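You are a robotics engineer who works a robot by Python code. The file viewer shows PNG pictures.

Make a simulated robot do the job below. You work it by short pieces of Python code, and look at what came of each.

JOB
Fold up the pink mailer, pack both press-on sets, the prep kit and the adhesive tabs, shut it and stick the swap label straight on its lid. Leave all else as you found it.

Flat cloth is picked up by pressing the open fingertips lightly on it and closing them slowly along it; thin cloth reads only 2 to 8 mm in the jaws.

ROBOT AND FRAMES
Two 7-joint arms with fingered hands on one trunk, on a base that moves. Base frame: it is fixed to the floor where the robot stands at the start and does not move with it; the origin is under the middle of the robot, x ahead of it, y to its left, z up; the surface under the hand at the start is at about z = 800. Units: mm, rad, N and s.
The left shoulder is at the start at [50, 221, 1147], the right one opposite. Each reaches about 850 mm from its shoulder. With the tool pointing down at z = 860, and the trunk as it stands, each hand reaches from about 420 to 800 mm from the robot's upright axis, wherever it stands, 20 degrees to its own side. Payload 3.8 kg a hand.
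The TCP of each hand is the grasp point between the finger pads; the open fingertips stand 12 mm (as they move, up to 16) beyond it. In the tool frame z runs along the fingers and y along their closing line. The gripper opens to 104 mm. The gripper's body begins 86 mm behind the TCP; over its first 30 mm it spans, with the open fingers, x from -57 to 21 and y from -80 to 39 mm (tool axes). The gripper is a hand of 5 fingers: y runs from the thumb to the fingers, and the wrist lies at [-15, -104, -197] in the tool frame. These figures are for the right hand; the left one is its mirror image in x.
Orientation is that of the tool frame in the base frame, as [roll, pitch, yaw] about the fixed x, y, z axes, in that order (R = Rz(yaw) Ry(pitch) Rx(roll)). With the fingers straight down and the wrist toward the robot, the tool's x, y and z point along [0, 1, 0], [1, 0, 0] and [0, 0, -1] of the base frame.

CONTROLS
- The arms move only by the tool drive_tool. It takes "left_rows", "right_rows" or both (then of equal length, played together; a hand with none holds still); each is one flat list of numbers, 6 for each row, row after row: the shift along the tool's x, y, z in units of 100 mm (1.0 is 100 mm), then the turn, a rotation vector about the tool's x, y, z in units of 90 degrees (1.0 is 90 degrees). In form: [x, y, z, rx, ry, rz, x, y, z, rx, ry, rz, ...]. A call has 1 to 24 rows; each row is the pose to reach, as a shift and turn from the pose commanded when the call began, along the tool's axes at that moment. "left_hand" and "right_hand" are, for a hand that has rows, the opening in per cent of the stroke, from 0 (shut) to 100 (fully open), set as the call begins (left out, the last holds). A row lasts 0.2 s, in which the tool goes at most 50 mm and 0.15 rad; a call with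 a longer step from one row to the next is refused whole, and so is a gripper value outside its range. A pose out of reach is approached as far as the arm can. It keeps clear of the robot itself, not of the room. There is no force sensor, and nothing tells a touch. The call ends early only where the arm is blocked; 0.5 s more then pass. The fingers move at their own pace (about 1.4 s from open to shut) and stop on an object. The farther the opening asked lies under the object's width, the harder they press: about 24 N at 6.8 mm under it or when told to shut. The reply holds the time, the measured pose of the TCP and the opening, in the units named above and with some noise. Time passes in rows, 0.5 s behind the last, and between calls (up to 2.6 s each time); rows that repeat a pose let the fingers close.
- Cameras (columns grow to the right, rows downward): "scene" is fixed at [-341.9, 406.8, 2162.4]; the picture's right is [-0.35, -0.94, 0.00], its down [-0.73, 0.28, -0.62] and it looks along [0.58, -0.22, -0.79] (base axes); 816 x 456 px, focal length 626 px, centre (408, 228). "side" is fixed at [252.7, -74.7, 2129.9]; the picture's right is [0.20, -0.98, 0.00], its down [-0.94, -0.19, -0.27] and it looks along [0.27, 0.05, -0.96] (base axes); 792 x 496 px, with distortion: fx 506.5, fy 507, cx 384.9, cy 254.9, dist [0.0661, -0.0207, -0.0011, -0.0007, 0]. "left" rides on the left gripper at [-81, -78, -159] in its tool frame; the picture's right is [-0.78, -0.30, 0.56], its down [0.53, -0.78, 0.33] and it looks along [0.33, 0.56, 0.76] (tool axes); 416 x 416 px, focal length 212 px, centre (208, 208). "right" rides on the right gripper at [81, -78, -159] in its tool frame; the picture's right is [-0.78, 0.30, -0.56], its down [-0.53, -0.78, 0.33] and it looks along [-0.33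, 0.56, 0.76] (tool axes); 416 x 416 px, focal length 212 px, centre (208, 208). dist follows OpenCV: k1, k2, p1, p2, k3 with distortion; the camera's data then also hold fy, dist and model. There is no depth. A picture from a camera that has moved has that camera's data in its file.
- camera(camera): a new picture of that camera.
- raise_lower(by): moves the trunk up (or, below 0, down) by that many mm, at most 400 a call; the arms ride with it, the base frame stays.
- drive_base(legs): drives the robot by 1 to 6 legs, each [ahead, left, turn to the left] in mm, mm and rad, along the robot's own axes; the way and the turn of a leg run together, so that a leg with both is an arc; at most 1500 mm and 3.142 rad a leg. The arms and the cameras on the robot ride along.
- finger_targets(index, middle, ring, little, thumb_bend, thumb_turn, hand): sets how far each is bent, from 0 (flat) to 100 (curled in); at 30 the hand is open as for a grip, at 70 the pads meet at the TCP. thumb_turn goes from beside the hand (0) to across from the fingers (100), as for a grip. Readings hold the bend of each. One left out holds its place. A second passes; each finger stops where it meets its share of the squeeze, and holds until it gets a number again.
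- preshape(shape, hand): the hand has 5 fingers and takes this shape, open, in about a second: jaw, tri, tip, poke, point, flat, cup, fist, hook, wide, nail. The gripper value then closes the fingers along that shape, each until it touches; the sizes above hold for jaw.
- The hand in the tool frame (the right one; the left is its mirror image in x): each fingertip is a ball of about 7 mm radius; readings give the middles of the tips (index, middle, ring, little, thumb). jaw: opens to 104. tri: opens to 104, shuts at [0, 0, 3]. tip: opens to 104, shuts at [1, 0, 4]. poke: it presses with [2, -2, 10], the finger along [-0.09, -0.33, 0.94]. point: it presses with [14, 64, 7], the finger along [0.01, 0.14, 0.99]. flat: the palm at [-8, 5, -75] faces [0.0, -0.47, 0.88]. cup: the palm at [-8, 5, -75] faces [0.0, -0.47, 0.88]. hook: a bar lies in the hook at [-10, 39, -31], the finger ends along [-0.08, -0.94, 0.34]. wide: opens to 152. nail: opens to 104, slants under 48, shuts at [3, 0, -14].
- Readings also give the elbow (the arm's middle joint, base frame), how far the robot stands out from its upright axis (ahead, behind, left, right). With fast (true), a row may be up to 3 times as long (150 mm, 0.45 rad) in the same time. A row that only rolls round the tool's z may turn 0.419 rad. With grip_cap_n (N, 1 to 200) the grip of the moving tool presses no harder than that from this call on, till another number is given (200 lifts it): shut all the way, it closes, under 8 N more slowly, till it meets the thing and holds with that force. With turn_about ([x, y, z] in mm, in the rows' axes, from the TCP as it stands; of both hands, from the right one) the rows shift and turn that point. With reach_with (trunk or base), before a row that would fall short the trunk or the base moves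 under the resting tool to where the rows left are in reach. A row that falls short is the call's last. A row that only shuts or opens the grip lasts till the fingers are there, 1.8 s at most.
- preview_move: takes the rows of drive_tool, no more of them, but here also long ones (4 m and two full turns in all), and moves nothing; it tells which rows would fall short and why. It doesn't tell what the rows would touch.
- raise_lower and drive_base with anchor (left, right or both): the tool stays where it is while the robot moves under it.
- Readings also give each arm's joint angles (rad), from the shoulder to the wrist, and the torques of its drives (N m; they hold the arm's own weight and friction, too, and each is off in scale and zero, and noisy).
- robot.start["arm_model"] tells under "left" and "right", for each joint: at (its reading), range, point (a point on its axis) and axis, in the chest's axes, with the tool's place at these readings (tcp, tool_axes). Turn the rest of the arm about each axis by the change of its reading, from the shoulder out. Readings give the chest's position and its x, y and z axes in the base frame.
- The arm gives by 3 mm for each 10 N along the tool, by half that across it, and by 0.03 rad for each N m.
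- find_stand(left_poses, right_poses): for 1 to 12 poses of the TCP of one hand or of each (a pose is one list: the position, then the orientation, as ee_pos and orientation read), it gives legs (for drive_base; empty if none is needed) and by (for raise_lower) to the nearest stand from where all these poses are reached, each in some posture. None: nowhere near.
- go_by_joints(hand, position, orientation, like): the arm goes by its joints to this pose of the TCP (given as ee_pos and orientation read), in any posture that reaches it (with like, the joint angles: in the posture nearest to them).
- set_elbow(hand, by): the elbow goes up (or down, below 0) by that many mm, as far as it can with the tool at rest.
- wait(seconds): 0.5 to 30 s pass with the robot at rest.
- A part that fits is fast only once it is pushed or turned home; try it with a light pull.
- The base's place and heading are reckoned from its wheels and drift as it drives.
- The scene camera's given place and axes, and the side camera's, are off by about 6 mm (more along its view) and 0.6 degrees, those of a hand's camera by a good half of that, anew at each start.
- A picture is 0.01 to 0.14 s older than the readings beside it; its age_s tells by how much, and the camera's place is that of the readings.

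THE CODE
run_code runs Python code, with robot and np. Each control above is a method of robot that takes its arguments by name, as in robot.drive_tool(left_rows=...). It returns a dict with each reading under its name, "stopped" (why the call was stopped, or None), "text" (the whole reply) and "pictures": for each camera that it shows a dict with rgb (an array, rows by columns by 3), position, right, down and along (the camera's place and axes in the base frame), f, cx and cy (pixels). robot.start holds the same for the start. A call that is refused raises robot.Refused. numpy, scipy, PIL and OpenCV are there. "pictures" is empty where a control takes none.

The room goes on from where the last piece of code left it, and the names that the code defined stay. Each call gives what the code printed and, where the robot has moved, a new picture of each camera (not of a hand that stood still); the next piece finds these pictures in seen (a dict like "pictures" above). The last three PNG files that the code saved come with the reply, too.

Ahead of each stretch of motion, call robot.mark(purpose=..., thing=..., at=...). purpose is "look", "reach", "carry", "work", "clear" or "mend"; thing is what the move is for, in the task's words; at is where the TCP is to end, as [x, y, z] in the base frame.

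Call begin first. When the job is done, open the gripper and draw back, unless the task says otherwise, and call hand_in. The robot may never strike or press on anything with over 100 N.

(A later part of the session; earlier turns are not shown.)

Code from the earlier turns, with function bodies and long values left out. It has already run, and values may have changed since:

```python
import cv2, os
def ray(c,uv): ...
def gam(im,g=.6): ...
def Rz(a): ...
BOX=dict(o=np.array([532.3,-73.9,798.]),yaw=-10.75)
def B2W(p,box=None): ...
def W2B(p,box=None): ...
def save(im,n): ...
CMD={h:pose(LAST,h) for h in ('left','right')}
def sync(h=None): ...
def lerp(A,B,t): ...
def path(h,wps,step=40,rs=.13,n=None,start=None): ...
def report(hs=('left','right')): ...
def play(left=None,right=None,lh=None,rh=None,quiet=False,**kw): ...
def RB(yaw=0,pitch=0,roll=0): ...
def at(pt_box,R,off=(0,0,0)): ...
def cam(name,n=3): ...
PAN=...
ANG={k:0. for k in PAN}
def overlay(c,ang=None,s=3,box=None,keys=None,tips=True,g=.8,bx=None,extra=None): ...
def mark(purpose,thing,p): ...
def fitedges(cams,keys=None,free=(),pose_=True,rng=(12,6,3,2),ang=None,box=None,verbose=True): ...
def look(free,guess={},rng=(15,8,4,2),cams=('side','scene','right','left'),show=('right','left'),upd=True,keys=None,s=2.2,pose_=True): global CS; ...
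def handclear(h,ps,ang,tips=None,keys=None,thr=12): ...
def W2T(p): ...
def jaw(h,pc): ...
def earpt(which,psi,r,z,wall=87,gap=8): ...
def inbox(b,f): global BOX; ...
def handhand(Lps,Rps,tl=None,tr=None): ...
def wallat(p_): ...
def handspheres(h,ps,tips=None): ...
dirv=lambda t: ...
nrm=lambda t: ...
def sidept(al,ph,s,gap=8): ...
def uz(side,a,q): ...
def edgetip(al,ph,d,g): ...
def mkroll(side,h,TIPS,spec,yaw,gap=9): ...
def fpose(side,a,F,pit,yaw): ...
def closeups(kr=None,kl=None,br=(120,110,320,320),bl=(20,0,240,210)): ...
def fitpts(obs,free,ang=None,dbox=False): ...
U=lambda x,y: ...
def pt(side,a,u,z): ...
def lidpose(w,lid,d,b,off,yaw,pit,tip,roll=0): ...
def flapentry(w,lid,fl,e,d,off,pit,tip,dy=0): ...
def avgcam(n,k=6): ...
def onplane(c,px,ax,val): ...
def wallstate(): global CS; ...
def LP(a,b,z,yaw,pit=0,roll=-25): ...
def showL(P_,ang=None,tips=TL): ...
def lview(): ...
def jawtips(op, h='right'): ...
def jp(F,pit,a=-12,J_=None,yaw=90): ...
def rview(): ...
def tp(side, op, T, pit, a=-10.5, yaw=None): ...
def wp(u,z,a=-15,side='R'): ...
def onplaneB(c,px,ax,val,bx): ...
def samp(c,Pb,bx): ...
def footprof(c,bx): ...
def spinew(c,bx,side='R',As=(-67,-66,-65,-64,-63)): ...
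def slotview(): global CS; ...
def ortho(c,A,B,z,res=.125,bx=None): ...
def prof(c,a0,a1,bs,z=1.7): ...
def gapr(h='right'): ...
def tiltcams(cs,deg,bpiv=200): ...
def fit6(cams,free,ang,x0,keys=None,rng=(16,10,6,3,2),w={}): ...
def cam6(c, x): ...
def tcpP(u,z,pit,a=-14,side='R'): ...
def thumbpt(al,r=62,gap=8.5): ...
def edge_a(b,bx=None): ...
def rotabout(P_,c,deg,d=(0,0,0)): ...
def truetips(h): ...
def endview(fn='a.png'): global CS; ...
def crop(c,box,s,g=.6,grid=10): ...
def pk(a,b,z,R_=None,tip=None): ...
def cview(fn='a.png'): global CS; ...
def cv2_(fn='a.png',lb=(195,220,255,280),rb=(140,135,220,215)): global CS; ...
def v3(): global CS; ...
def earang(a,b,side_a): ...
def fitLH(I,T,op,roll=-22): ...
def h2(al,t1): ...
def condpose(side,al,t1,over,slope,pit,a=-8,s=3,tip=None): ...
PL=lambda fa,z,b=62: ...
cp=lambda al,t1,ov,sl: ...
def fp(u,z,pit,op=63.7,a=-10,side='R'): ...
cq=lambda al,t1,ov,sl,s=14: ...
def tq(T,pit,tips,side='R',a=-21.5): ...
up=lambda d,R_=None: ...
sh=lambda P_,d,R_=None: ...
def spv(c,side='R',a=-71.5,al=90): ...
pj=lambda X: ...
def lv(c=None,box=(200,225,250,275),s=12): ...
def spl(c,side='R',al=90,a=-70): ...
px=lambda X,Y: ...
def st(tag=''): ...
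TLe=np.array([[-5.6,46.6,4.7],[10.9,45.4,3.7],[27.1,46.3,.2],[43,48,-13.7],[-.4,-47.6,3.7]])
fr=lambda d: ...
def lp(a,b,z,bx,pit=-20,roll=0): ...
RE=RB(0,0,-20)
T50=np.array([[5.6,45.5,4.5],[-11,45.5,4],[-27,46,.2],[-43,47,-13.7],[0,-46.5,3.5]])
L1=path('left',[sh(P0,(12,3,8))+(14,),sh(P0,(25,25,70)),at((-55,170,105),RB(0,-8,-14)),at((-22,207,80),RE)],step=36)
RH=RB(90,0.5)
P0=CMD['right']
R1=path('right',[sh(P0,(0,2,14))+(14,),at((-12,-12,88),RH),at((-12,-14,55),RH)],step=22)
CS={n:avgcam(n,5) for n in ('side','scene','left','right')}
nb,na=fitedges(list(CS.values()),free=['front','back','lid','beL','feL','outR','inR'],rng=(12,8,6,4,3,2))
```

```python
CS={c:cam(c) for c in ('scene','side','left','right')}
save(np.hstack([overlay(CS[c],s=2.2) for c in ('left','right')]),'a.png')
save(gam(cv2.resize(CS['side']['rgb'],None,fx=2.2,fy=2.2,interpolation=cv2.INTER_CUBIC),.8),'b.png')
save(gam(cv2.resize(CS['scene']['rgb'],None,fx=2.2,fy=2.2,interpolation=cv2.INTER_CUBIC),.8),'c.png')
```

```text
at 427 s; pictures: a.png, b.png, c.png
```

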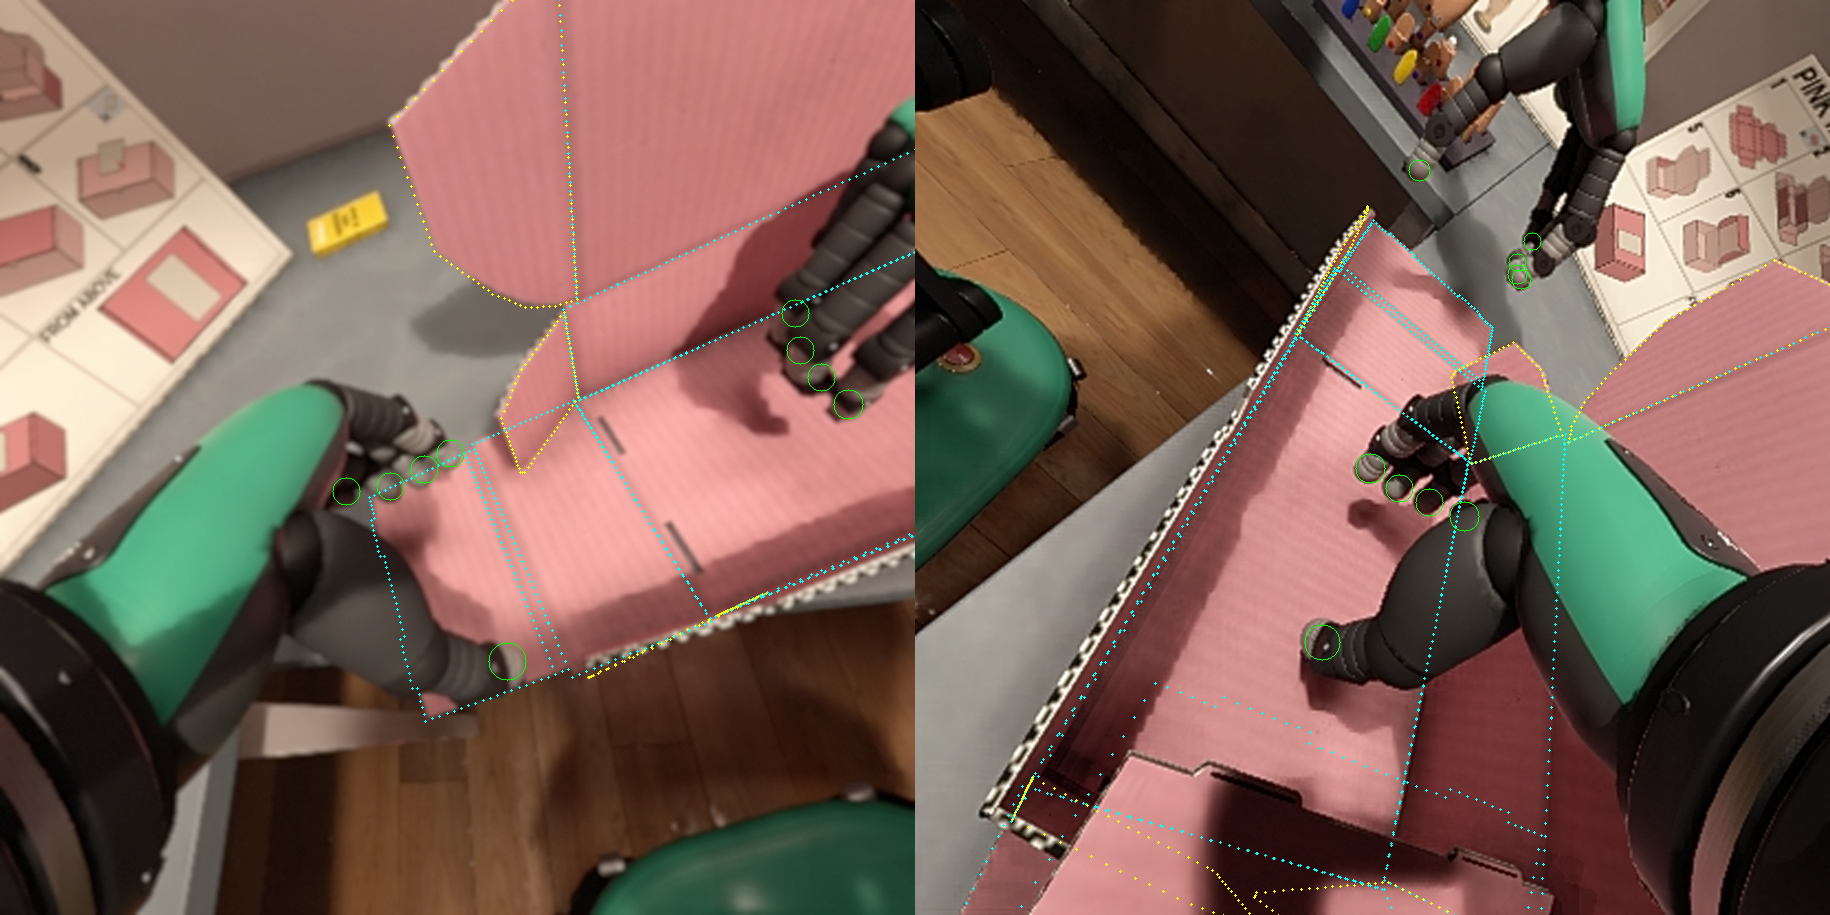

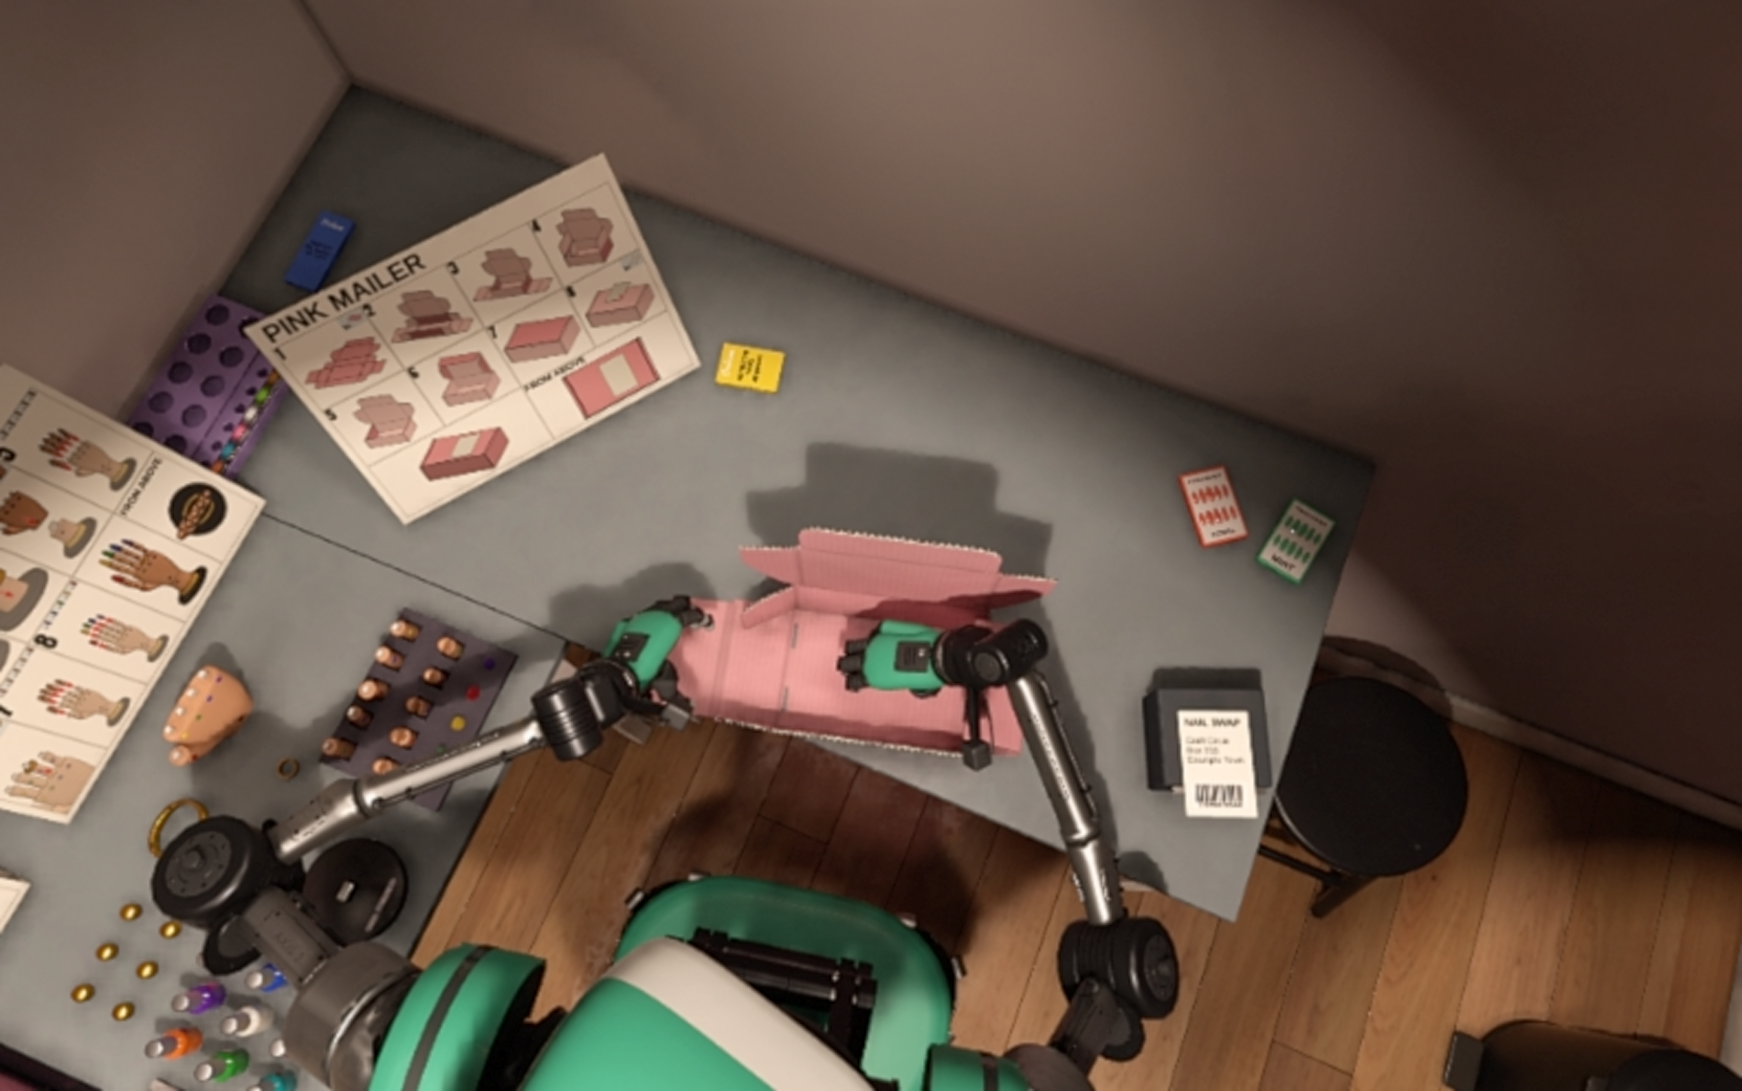

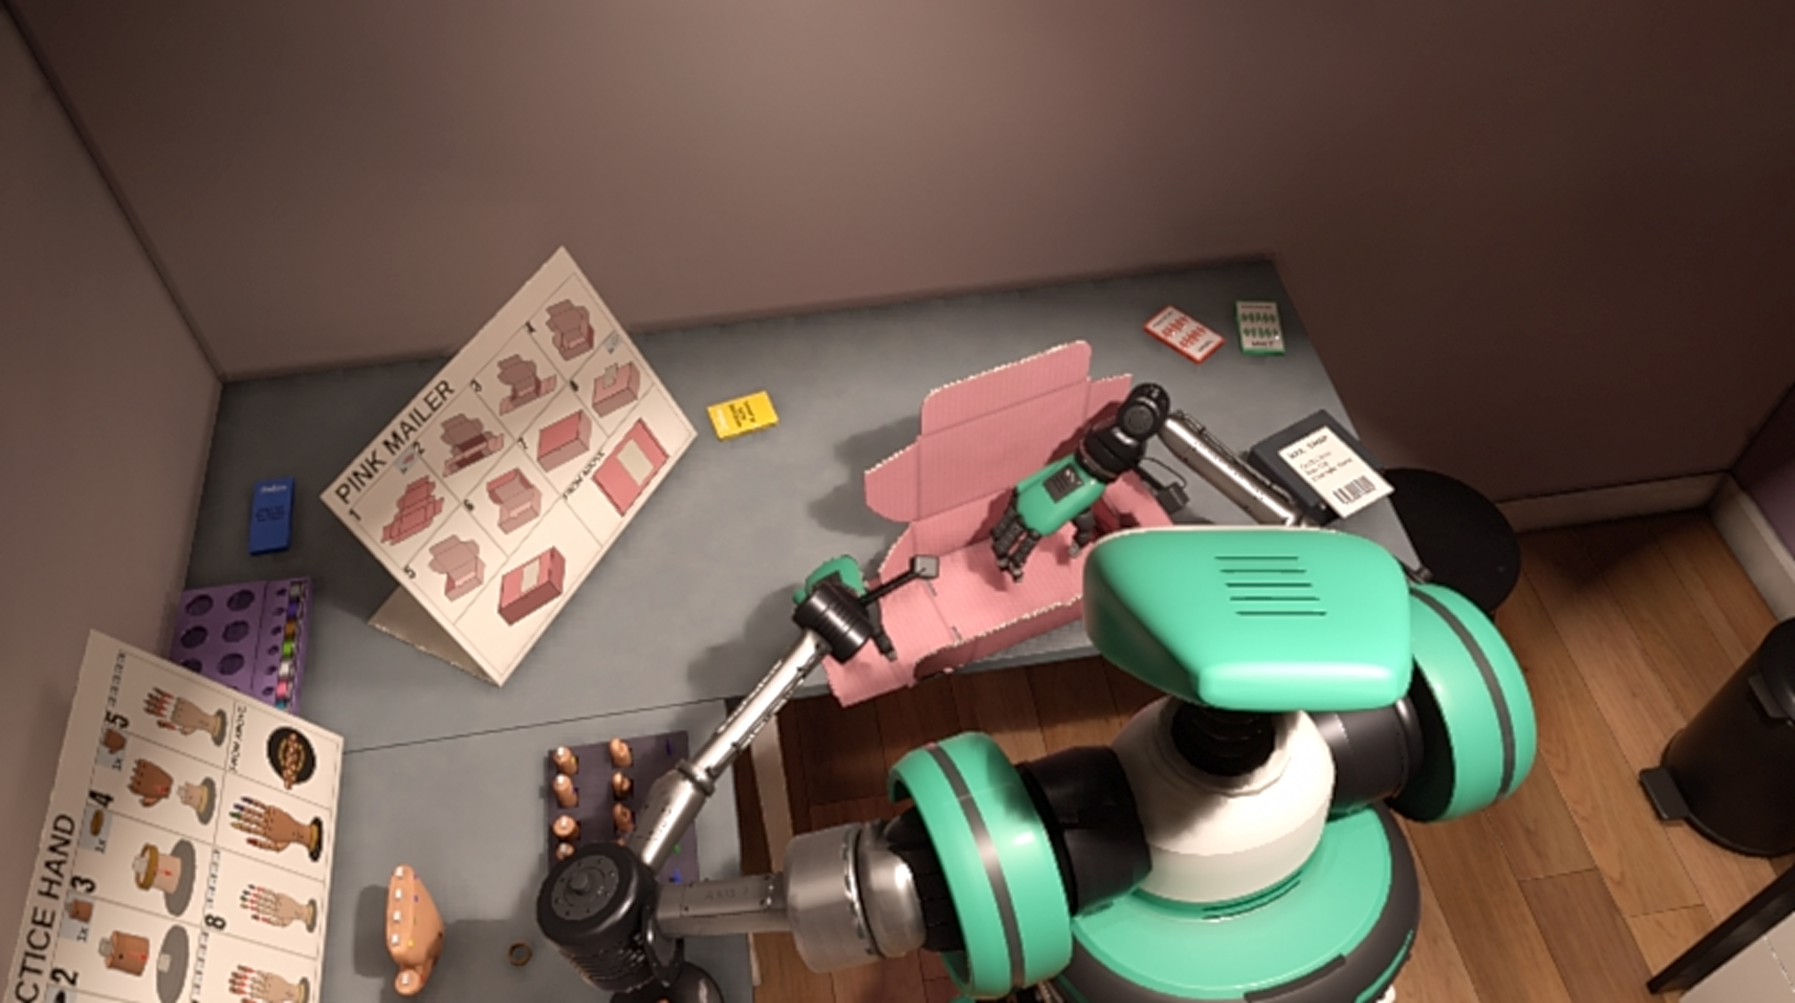

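```python
c=CS['right']
print(PAN['inR'][3])
def ona(c,uv,a,bx=None):
    bx=bx or BOX; n=Rz(bx['yaw'])@[1,0,0]; p0=B2W((a,0,0),bx); d=ray(c,uv); t=((p0-c['position'])@n)/(d@n); return W2B(c['position']+t*d,bx)
for uv,a in (((1130-915,755),-71),((1205-915,763),-52),((1297-915,793),-26),((1455-915,850),26),((1530-915,872),52)):
    print(a,ona(c,np.array(uv)/2.2,a).round(1))
report()
```

```text
[(-71.5, -199), (-69, -269.5), (-53, -269.5), (-52, -272), (-26, -272), (-25, -269.5), (25, -269.5), (26, -272), (52, -272), (53, -269.5), (69, -269.5), (71.5, -199)]
-71 [-71.  -97.8 105.1]
-52 [-52.  -95.6  90.4]
-26 [-26.  -95.3  87.8]
26 [ 26.  -95.7  90.2]
52 [ 52.  -94.7  94.6]
left box [-22.9 209.3  84.9] err(box ax) [-0.8 -1.4 -0.9] rot [ 0.1 -0.  -0. ] open 79.4 q [ 0.84  1.18 -0.93  2.3   0.78 -1.08  1.28] tq [8.99, 5.89, 4.57, 3.36, -0.57, 0.43, 0.22]
   tips box [[22.6, 201.4, 82.4], [24.2, 216.4, 76.1], [24.5, 235.3, 74.0], [25.8, 254.0, 83.6], [-69.9, 209.8, 82.4]] bend [40.0, 39.0, 39.0, 40.0, 40.0, 99.0]
right box [-13.7 -11.9  54.3] err(box ax) [-0.6  2.5 -0.7] rot [1.1 0.2 0.2] open 63.0 q [ 0.79  0.52 -0.6   1.67  1.35 -1.53 -0.93] tq [11.49, 1.41, 6.53, 4.55, 0.7, 0.47, -0.1]
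   tips box [[-20.0, 27.4, 51.3], [-2.5, 26.9, 51.1], [13.1, 27.0, 55.3], [26.8, 23.3, 65.9], [-14.2, -50.8, 50.0]] bend [46.0, 45.0, 46.0, 48.0, 46.0, 99.0]
at 427 s; pictures: none, as the robot has not moved
```

```python
ANG.update(outR=55,spR=52,inR=55)
RA=at((-12,-13,9),RB(90,0.5))
RE=RB(0,0,-20)
for b in (-13,-8):
    P_=at((-12,b,16.5),RB(90,0.5)); print(b,handclear('right',P_,ANG,thr=20))
for op,P_ in ((146,at((-13,187,56),RE)),(146,at((-12,158,50),RE)),(71,at((0,138,55),RE)),(71,at((0,90,55),RE)),(61,at((0,82,55),RE))):
    T=jawtips(op,'left'); tb=W2B(P_[0]+T@P_[1].T)
    print(op,tb[[0,1,4]].round(0).tolist(),'ear back',np.round(earang(tb[0,0],tb[0,1],1)),'front',np.round(earang(tb[4,0],tb[4,1],-1)),'hh',handhand([P_],[at((-12,-13,16.5),RB(90,.5))],T,None),handclear('left',P_,ANG,T,keys=['front','back','lid','flL'],thr=20))
```

```text
-13 {'base': (2.7, 23)}
-8 {'base': (2.7, 23)}
146 [[68.0, 185.0, 69.0], [68.0, 201.0, 63.0], [-94.0, 191.0, 68.0]] ear back [12. 70.] front [-9. 79.] hh 146 {}
146 [[68.0, 156.0, 63.0], [69.0, 172.0, 57.0], [-93.0, 162.0, 62.0]] ear back [19. 41.] front [-13.  51.] hh 118 {}
71 [[43.0, 130.0, 50.0], [43.0, 146.0, 44.0], [-44.0, 136.0, 49.0]] ear back [79. 34.] front [69. 36.] hh 92 {}
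71 [[43.0, 82.0, 50.0], [43.0, 98.0, 44.0], [-44.0, 88.0, 49.0]] ear back [147.  46.] front [144.  41.] hh 45 {}
61 [[38.0, 74.0, 49.0], [38.0, 89.0, 43.0], [-39.0, 80.0, 48.0]] ear back [147.  55.] front [145.  50.] hh 37 {}
at 427 s; pictures: none, as the robot has not moved
```

```python
L1=at((-12,158,50),RE)
mark('reach','mailer floor and left ears',L1)
Rp=path('right',[at((-12,-13,22),RB(90,.5))],step=18)+[at((-12,-13,15),RB(90,.5)),at((-12,-13,11),RB(90,.5)),RA]
Lp=path('left',[at((-18,200,76),RE)],n=3)+path('left',[at((-13,187,56),RE),L1],n=4,start=at((-18,200,76),RE))
print(len(Rp),len(Lp))
r=play(left=Lp,right=Rp,lh=96)
look(['front','back','feL','beL'],keys=['base','front','back','lid','feL','beL','outL','inL','flL'])
```

```text
5 7
["left joints allow a turn about the tool's z of: [0.873, -1.92]", "right joints allow a turn about the tool's z of: [2.793, -2.269]"]
left box [-15.6 160.4  49.7] err(box ax) [-3.6  2.4 -0.3] rot [ 0.2  0.3 -0.4] open 146.3 q [ 0.82  0.95 -1.01  2.2   0.57 -1.14  1.34] tq [10.06, 4.09, 4.42, 4.27, -0.71, 0.63, 0.29]
   tips box [[64.3, 158.5, 62.6], [65.1, 174.0, 54.8], [64.8, 190.4, 52.7], [57.9, 212.7, 66.2], [-96.4, 167.0, 61.8]] bend [17.0, 18.0, 15.0, 5.0, 0.0, 100.0]
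right box [-11.3 -11.5  16.6] err(box ax) [0.7 1.5 7.6] rot [ 0.1 -0.3  0.1] open 65.6 q [ 0.76  0.5  -0.64  1.61  1.31 -1.48 -1.  ] tq [4.78, 3.94, 1.24, 0.13, -1.19, -0.16, -0.38]
   tips box [[-17.9, 27.6, 12.8], [-0.4, 27.2, 12.7], [15.2, 27.5, 17.0], [29.8, 23.9, 26.7], [-12.4, -51.4, 13.3]] bend [45.0, 45.0, 46.0, 48.0, 44.0, 99.0]
fit [489.8 -64.6 798. ] 3.44 {'front': np.float64(86.0), 'back': np.float64(80.4), 'feL': np.float64(-3.0), 'beL': np.float64(36.4)} n [56, 85, 79, 46] med 0.33
at 429 s; pictures: scene, right, left, side, a.png
```

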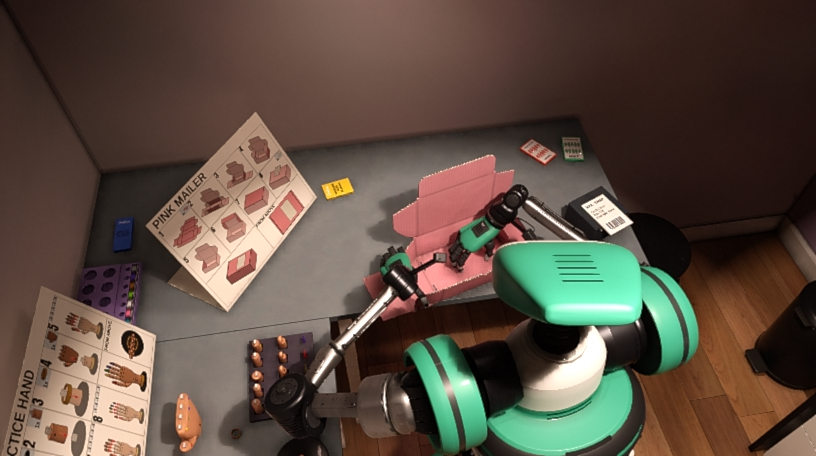

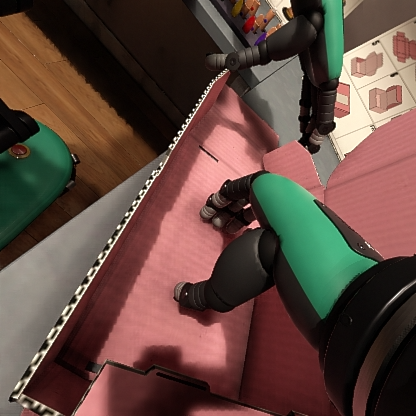

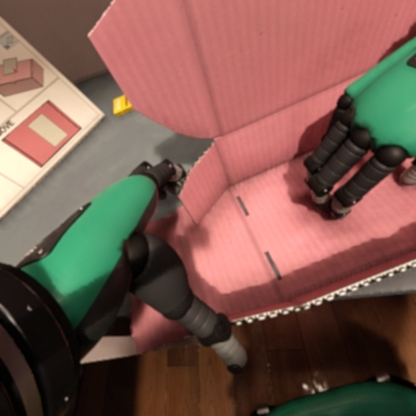

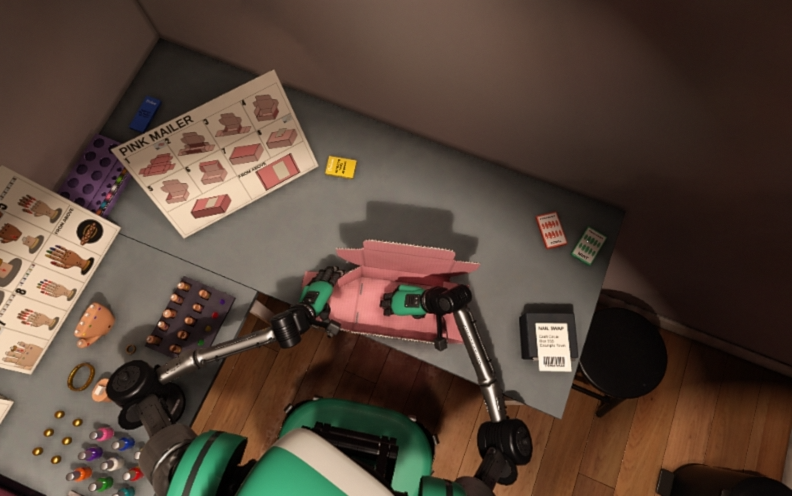

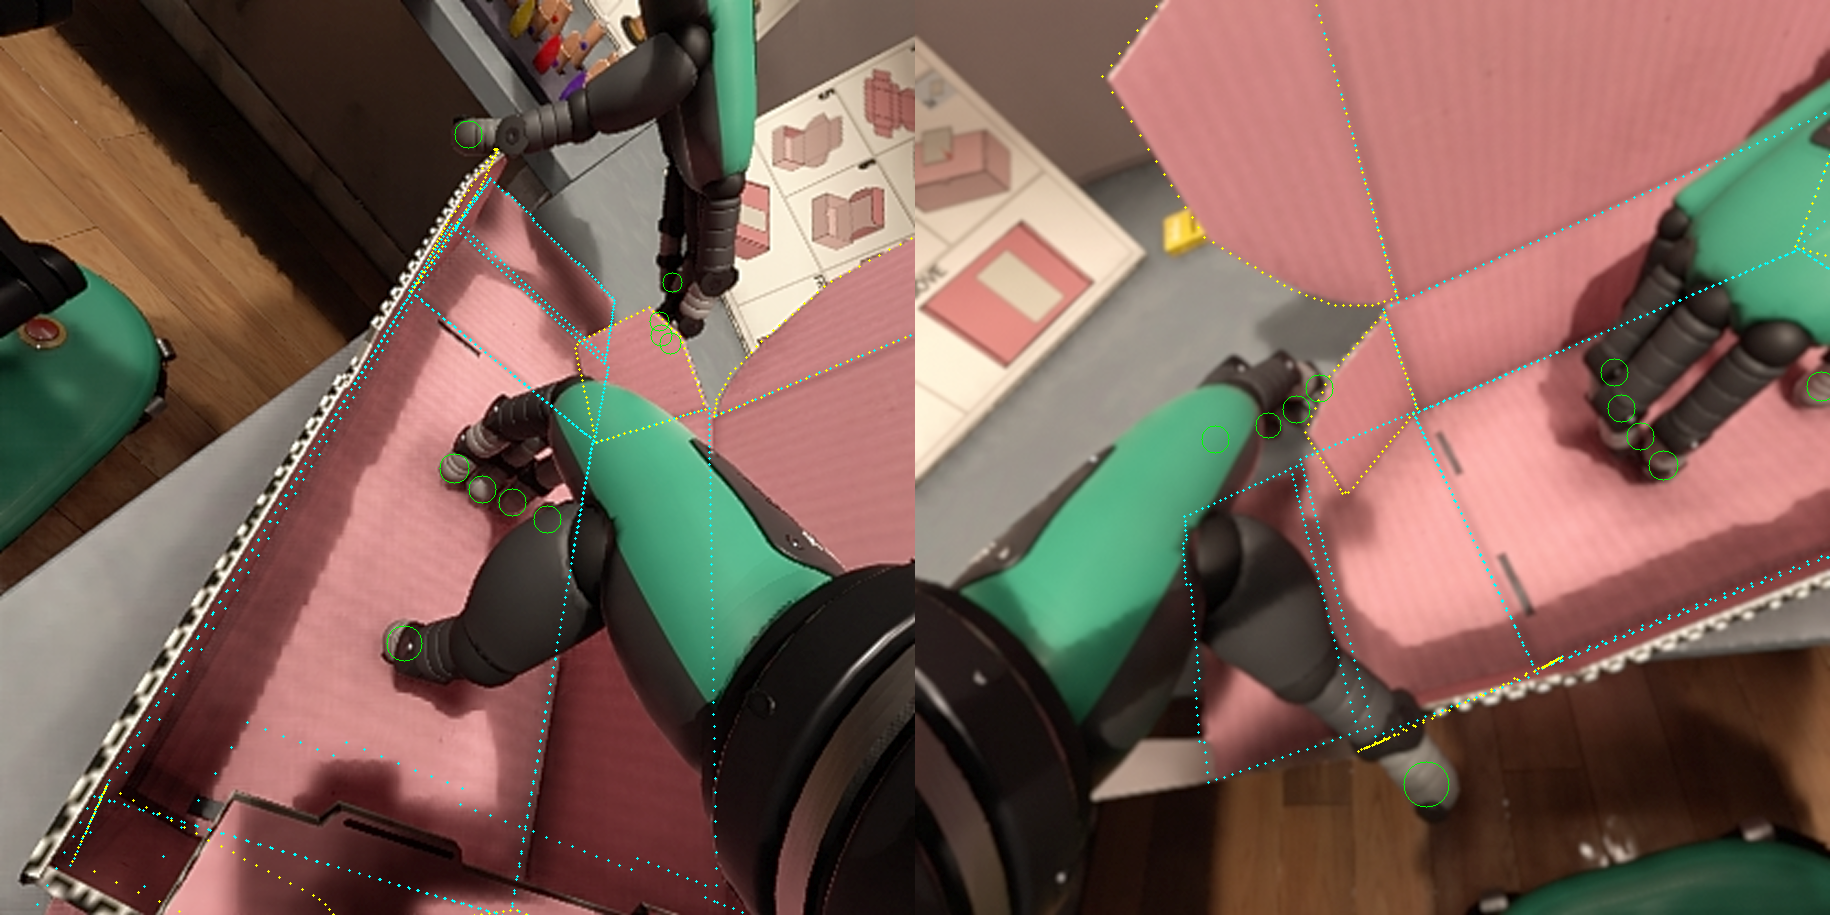

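```python
mark('work','left ears',at((0,82,55),RE))
r=play(left=path('left',[at((-5,152,48),RE)],n=2),lh=74)
r=play(left=path('left',[at((0,138,53),RE)],n=2),lh=50)
look(['front','back','feL','beL'],guess=dict(feL=66,beL=74),keys=['base','front','back','lid','feL','beL','outL','inL','flL'])
```

```text
["left joints allow a turn about the tool's z of: [3.84, -1.92]"]
left box [ -8.9 154.9  51.2] err(box ax) [-3.9  2.9  3.2] rot [-0.   0.7 -0.9] open 135.6 q [ 0.83  0.92 -1.01  2.17  0.59 -1.15  1.31] tq [8.57, 2.2, 2.63, 4.89, -0.45, 0.84, 0.42]
   tips box [[60.0, 149.6, 56.2], [61.9, 165.3, 48.6], [59.2, 181.1, 45.8], [54.4, 201.5, 57.3], [-85.3, 161.0, 58.3]] bend [25.0, 24.0, 24.0, 22.0, 0.0, 100.0]
["left joints allow a turn about the tool's z of: [3.84, -1.92]"]
left box [ -4.5 141.1  54.5] err(box ax) [-4.5  3.1  1.5] rot [ 0.4  0.1 -0.3] open 119.8 q [ 0.85  0.86 -1.02  2.15  0.55 -1.19  1.33] tq [11.7, 1.94, 4.92, 5.45, -0.67, 1.06, 0.43]
   tips box [[58.0, 136.5, 56.0], [58.5, 151.2, 49.8], [55.6, 166.1, 45.5], [52.7, 188.6, 59.7], [-70.0, 143.8, 57.3]] bend [30.0, 28.0, 30.0, 31.0, 5.0, 99.0]
fit [493.  -67.1 798. ] 3.94 {'front': np.float64(83.3), 'back': np.float64(80.3), 'feL': np.float64(62.0), 'beL': np.float64(75.9)} n [45, 63, 92, 90] med 0.46
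at 434 s; pictures: scene, left, side, a.png
```

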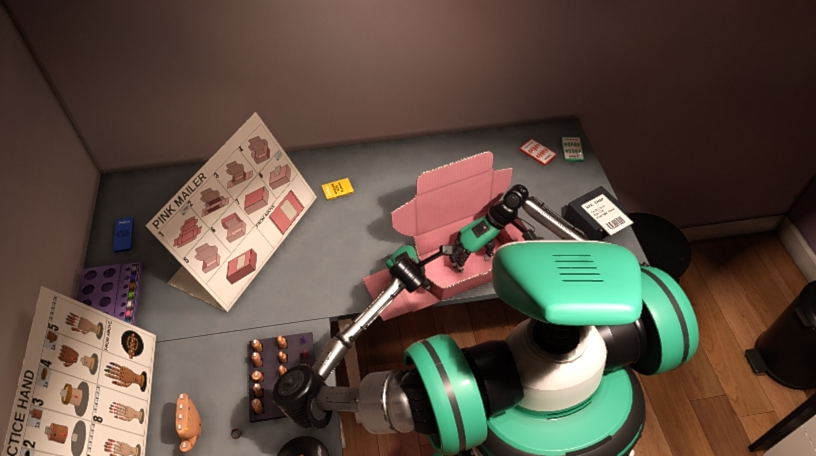

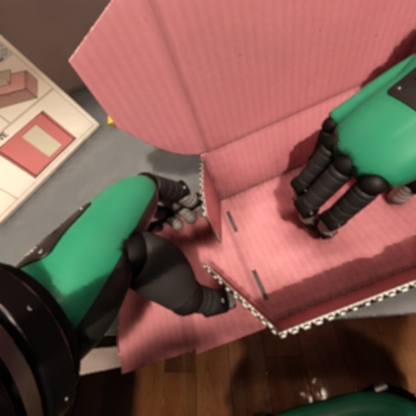

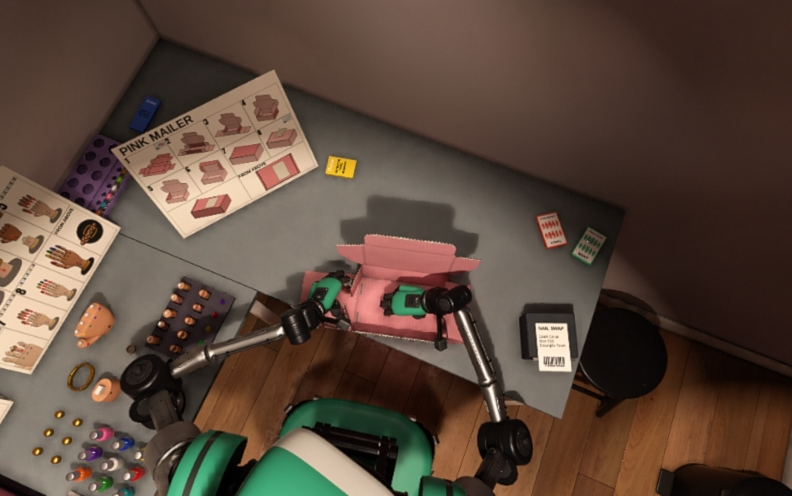

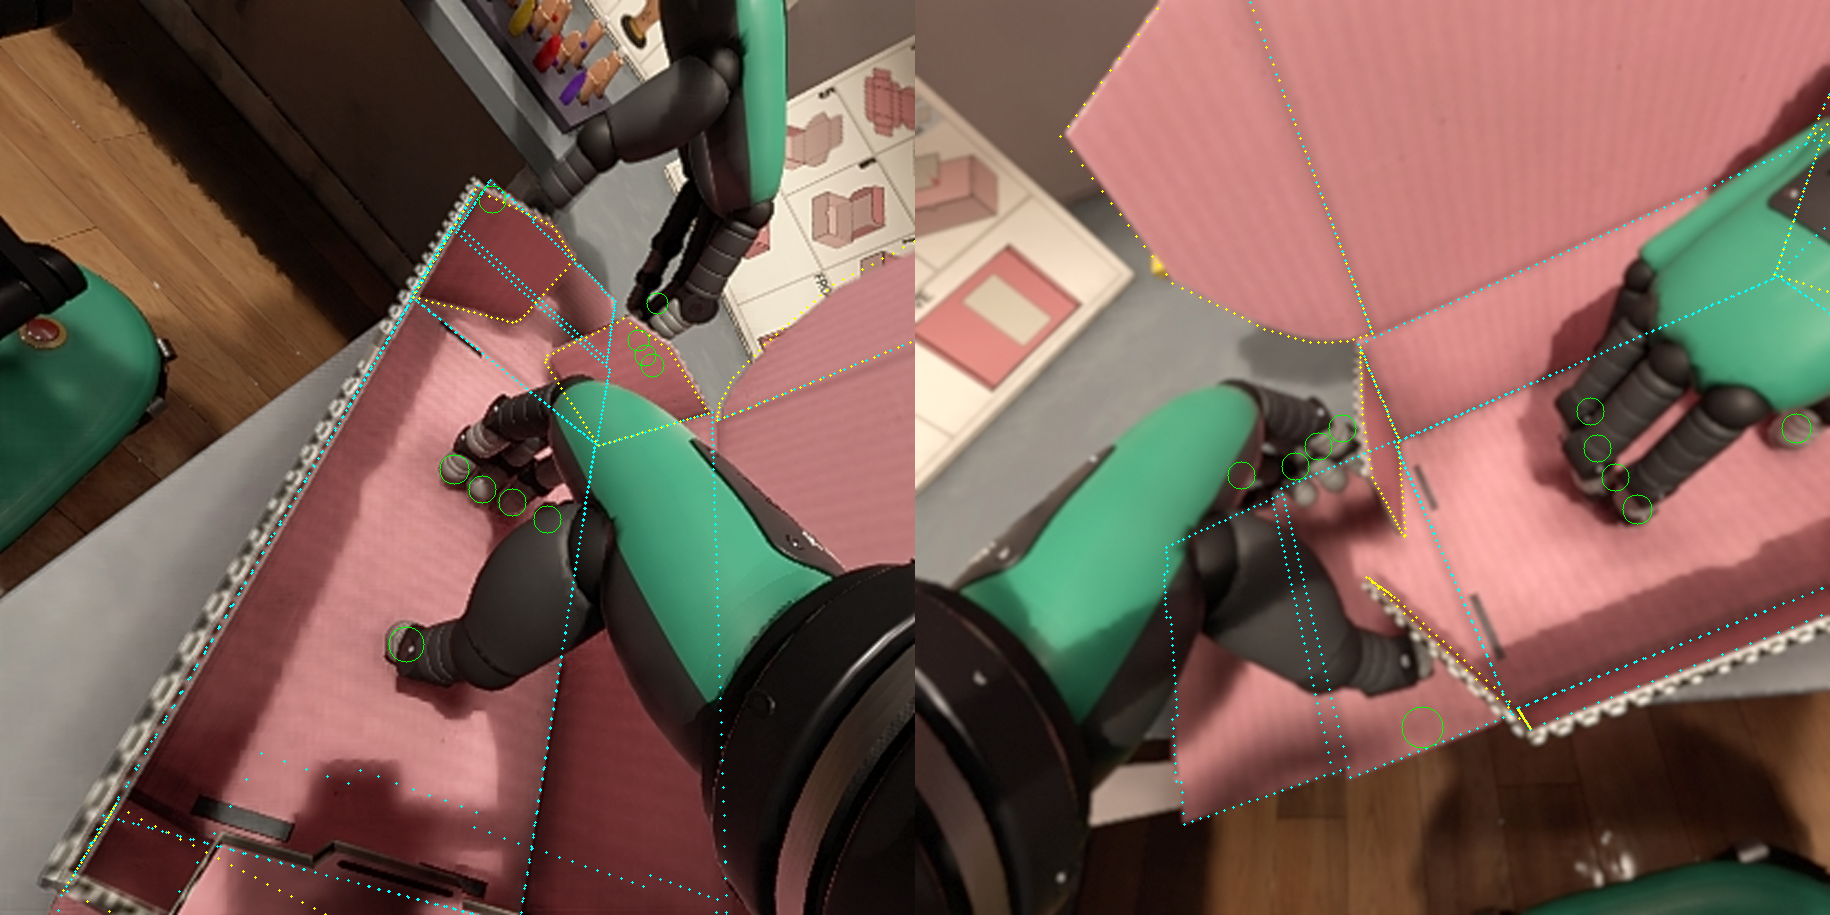

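```python
r=play(left=path('left',[at((2,112,55),RE),at((2,90,55),RE)],step=12),lh=45)
look(['front','back','feL','beL'],guess=dict(feL=135,beL=138,front=76,back=76),keys=['base','front','back','feL','beL','outL','inL'],upd=False)
```

```text
["left joints allow a turn about the tool's z of: [3.84, -1.92]"]
left box [-1.4 91.4 54.9] err(box ax) [-3.4  1.4 -0.1] rot [ 0.3 -0.1 -0.3] open 65.6 q [ 0.9   0.69 -1.07  2.07  0.48 -1.27  1.36] tq [10.11, 1.34, 4.14, 4.87, -0.59, 0.56, 0.2]
   tips box [[38.2, 84.2, 52.2], [39.8, 99.6, 46.2], [41.3, 115.6, 46.1], [42.3, 135.0, 53.7], [-41.4, 90.4, 51.6]] bend [45.0, 44.0, 44.0, 44.0, 45.0, 100.0]
fit [491.7 -64.6 798. ] 3.63 {'front': np.float64(74.9), 'back': np.float64(74.8), 'feL': np.float64(130.5), 'beL': np.float64(131.7)} n [93, 50, 82, 39] med 0.27
at 437 s; pictures: scene, left, side, a.png
```

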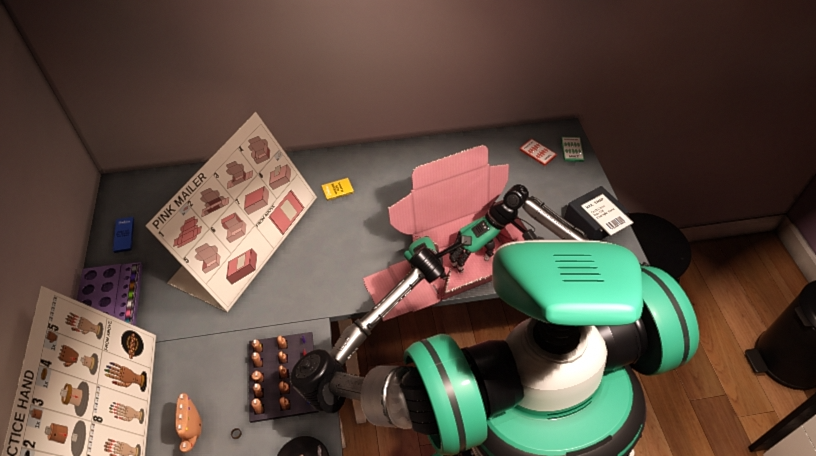

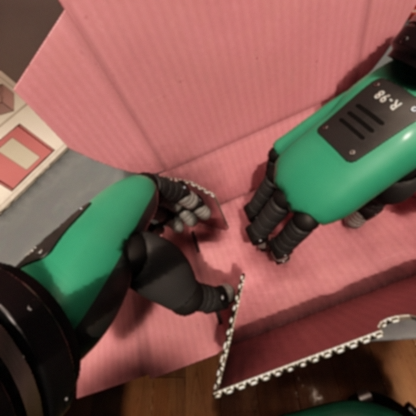

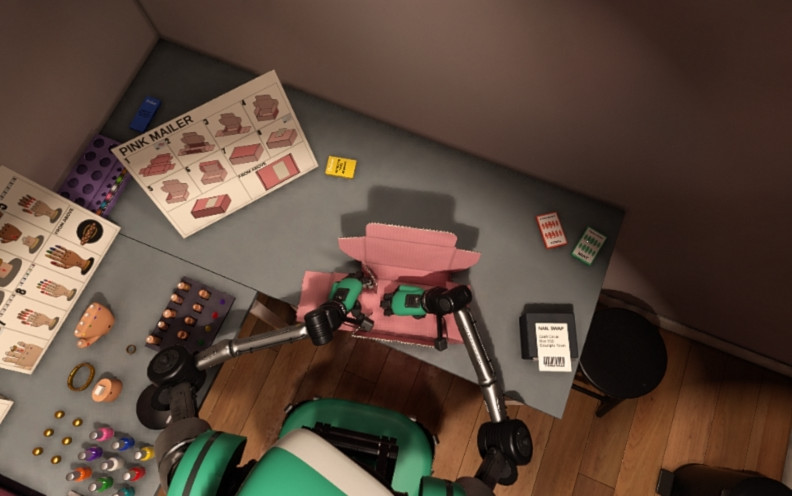

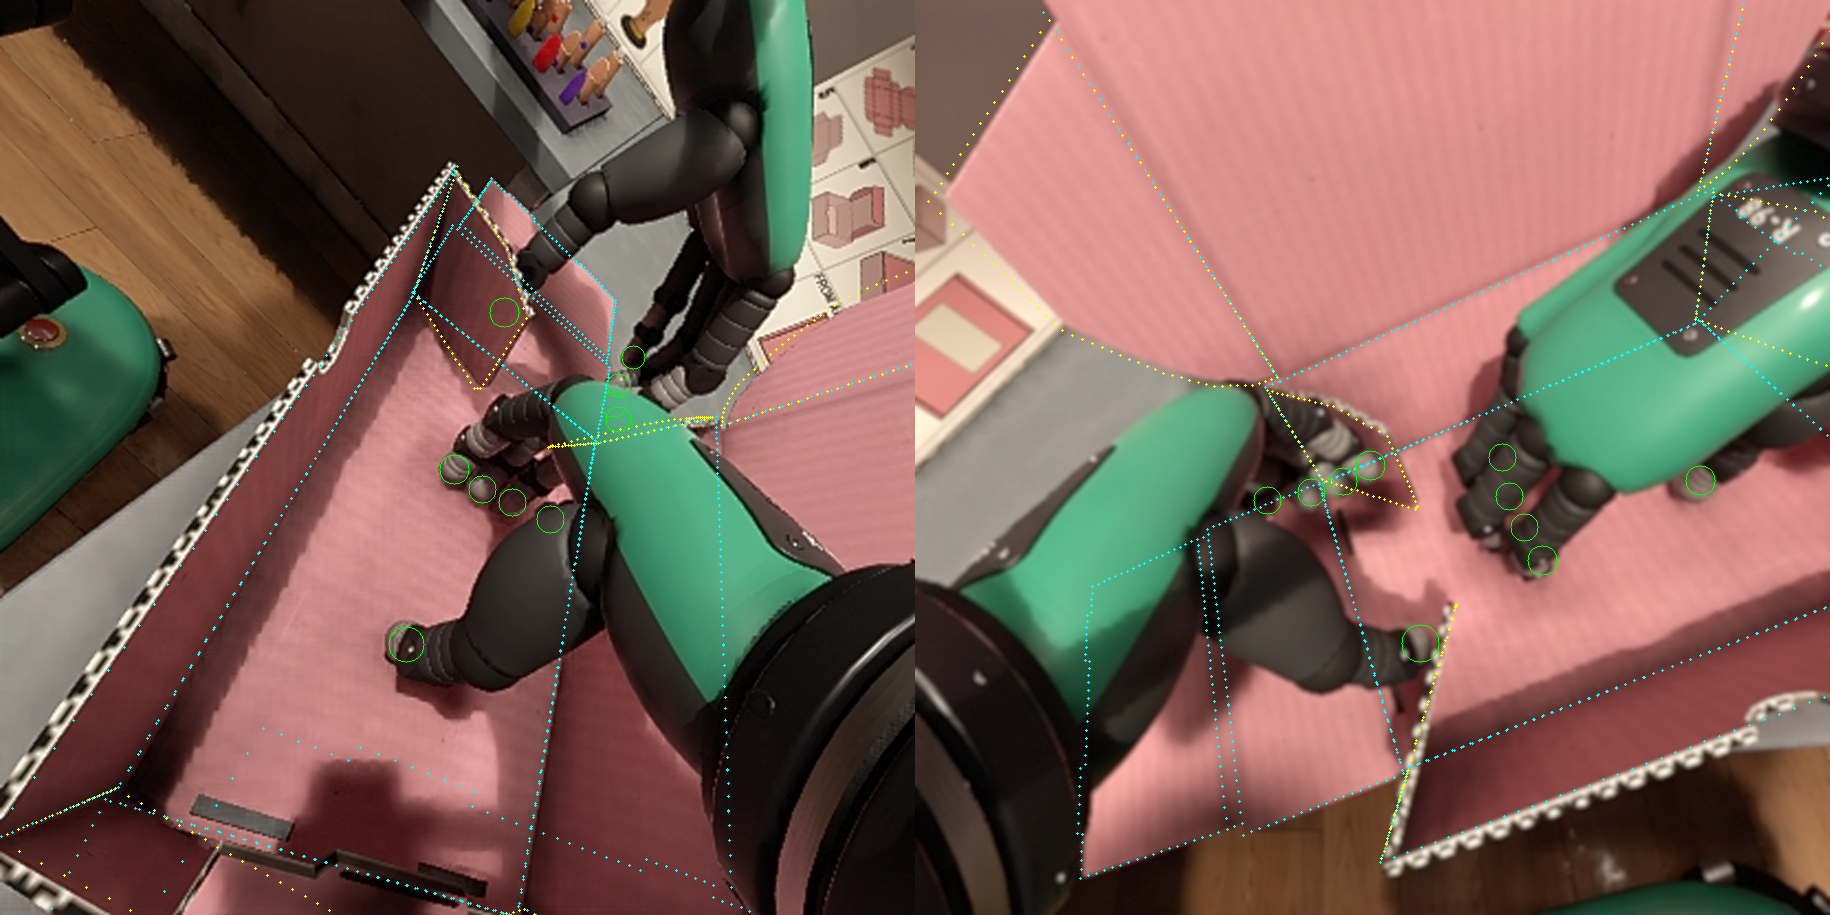

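```python
r=play(left=path('left',[at((1,80,48),RE)],n=3),lh=57)
look(['front','back','feL','beL'],guess=dict(feL=144,beL=146,front=72,back=73),keys=['base','front','back','feL','beL','outL','inL'],upd=False)
```

```text
["left joints allow a turn about the tool's z of: [3.84, -1.92]"]
left box [-2.3 80.8 46.1] err(box ax) [-3.3  0.8 -1.9] rot [ 0.4 -0.1 -0.3] open 87.9 q [ 0.9   0.65 -1.09  2.04  0.45 -1.27  1.38] tq [12.32, 0.5, 4.42, 5.2, -0.56, 0.66, 0.34]
   tips box [[50.2, 73.2, 44.9], [47.8, 88.7, 39.0], [48.5, 106.3, 37.0], [47.2, 124.6, 45.5], [-56.6, 80.1, 44.0]] bend [36.0, 37.0, 37.0, 39.0, 36.0, 98.0]
fit [491.3 -64.7 798. ] 3.56 {'front': np.float64(70.8), 'back': np.float64(73.8), 'feL': np.float64(152.1), 'beL': np.float64(151.1)} n [80, 46, 75, 42] med 0.32
at 438 s; pictures: scene, left, side, a.png
```

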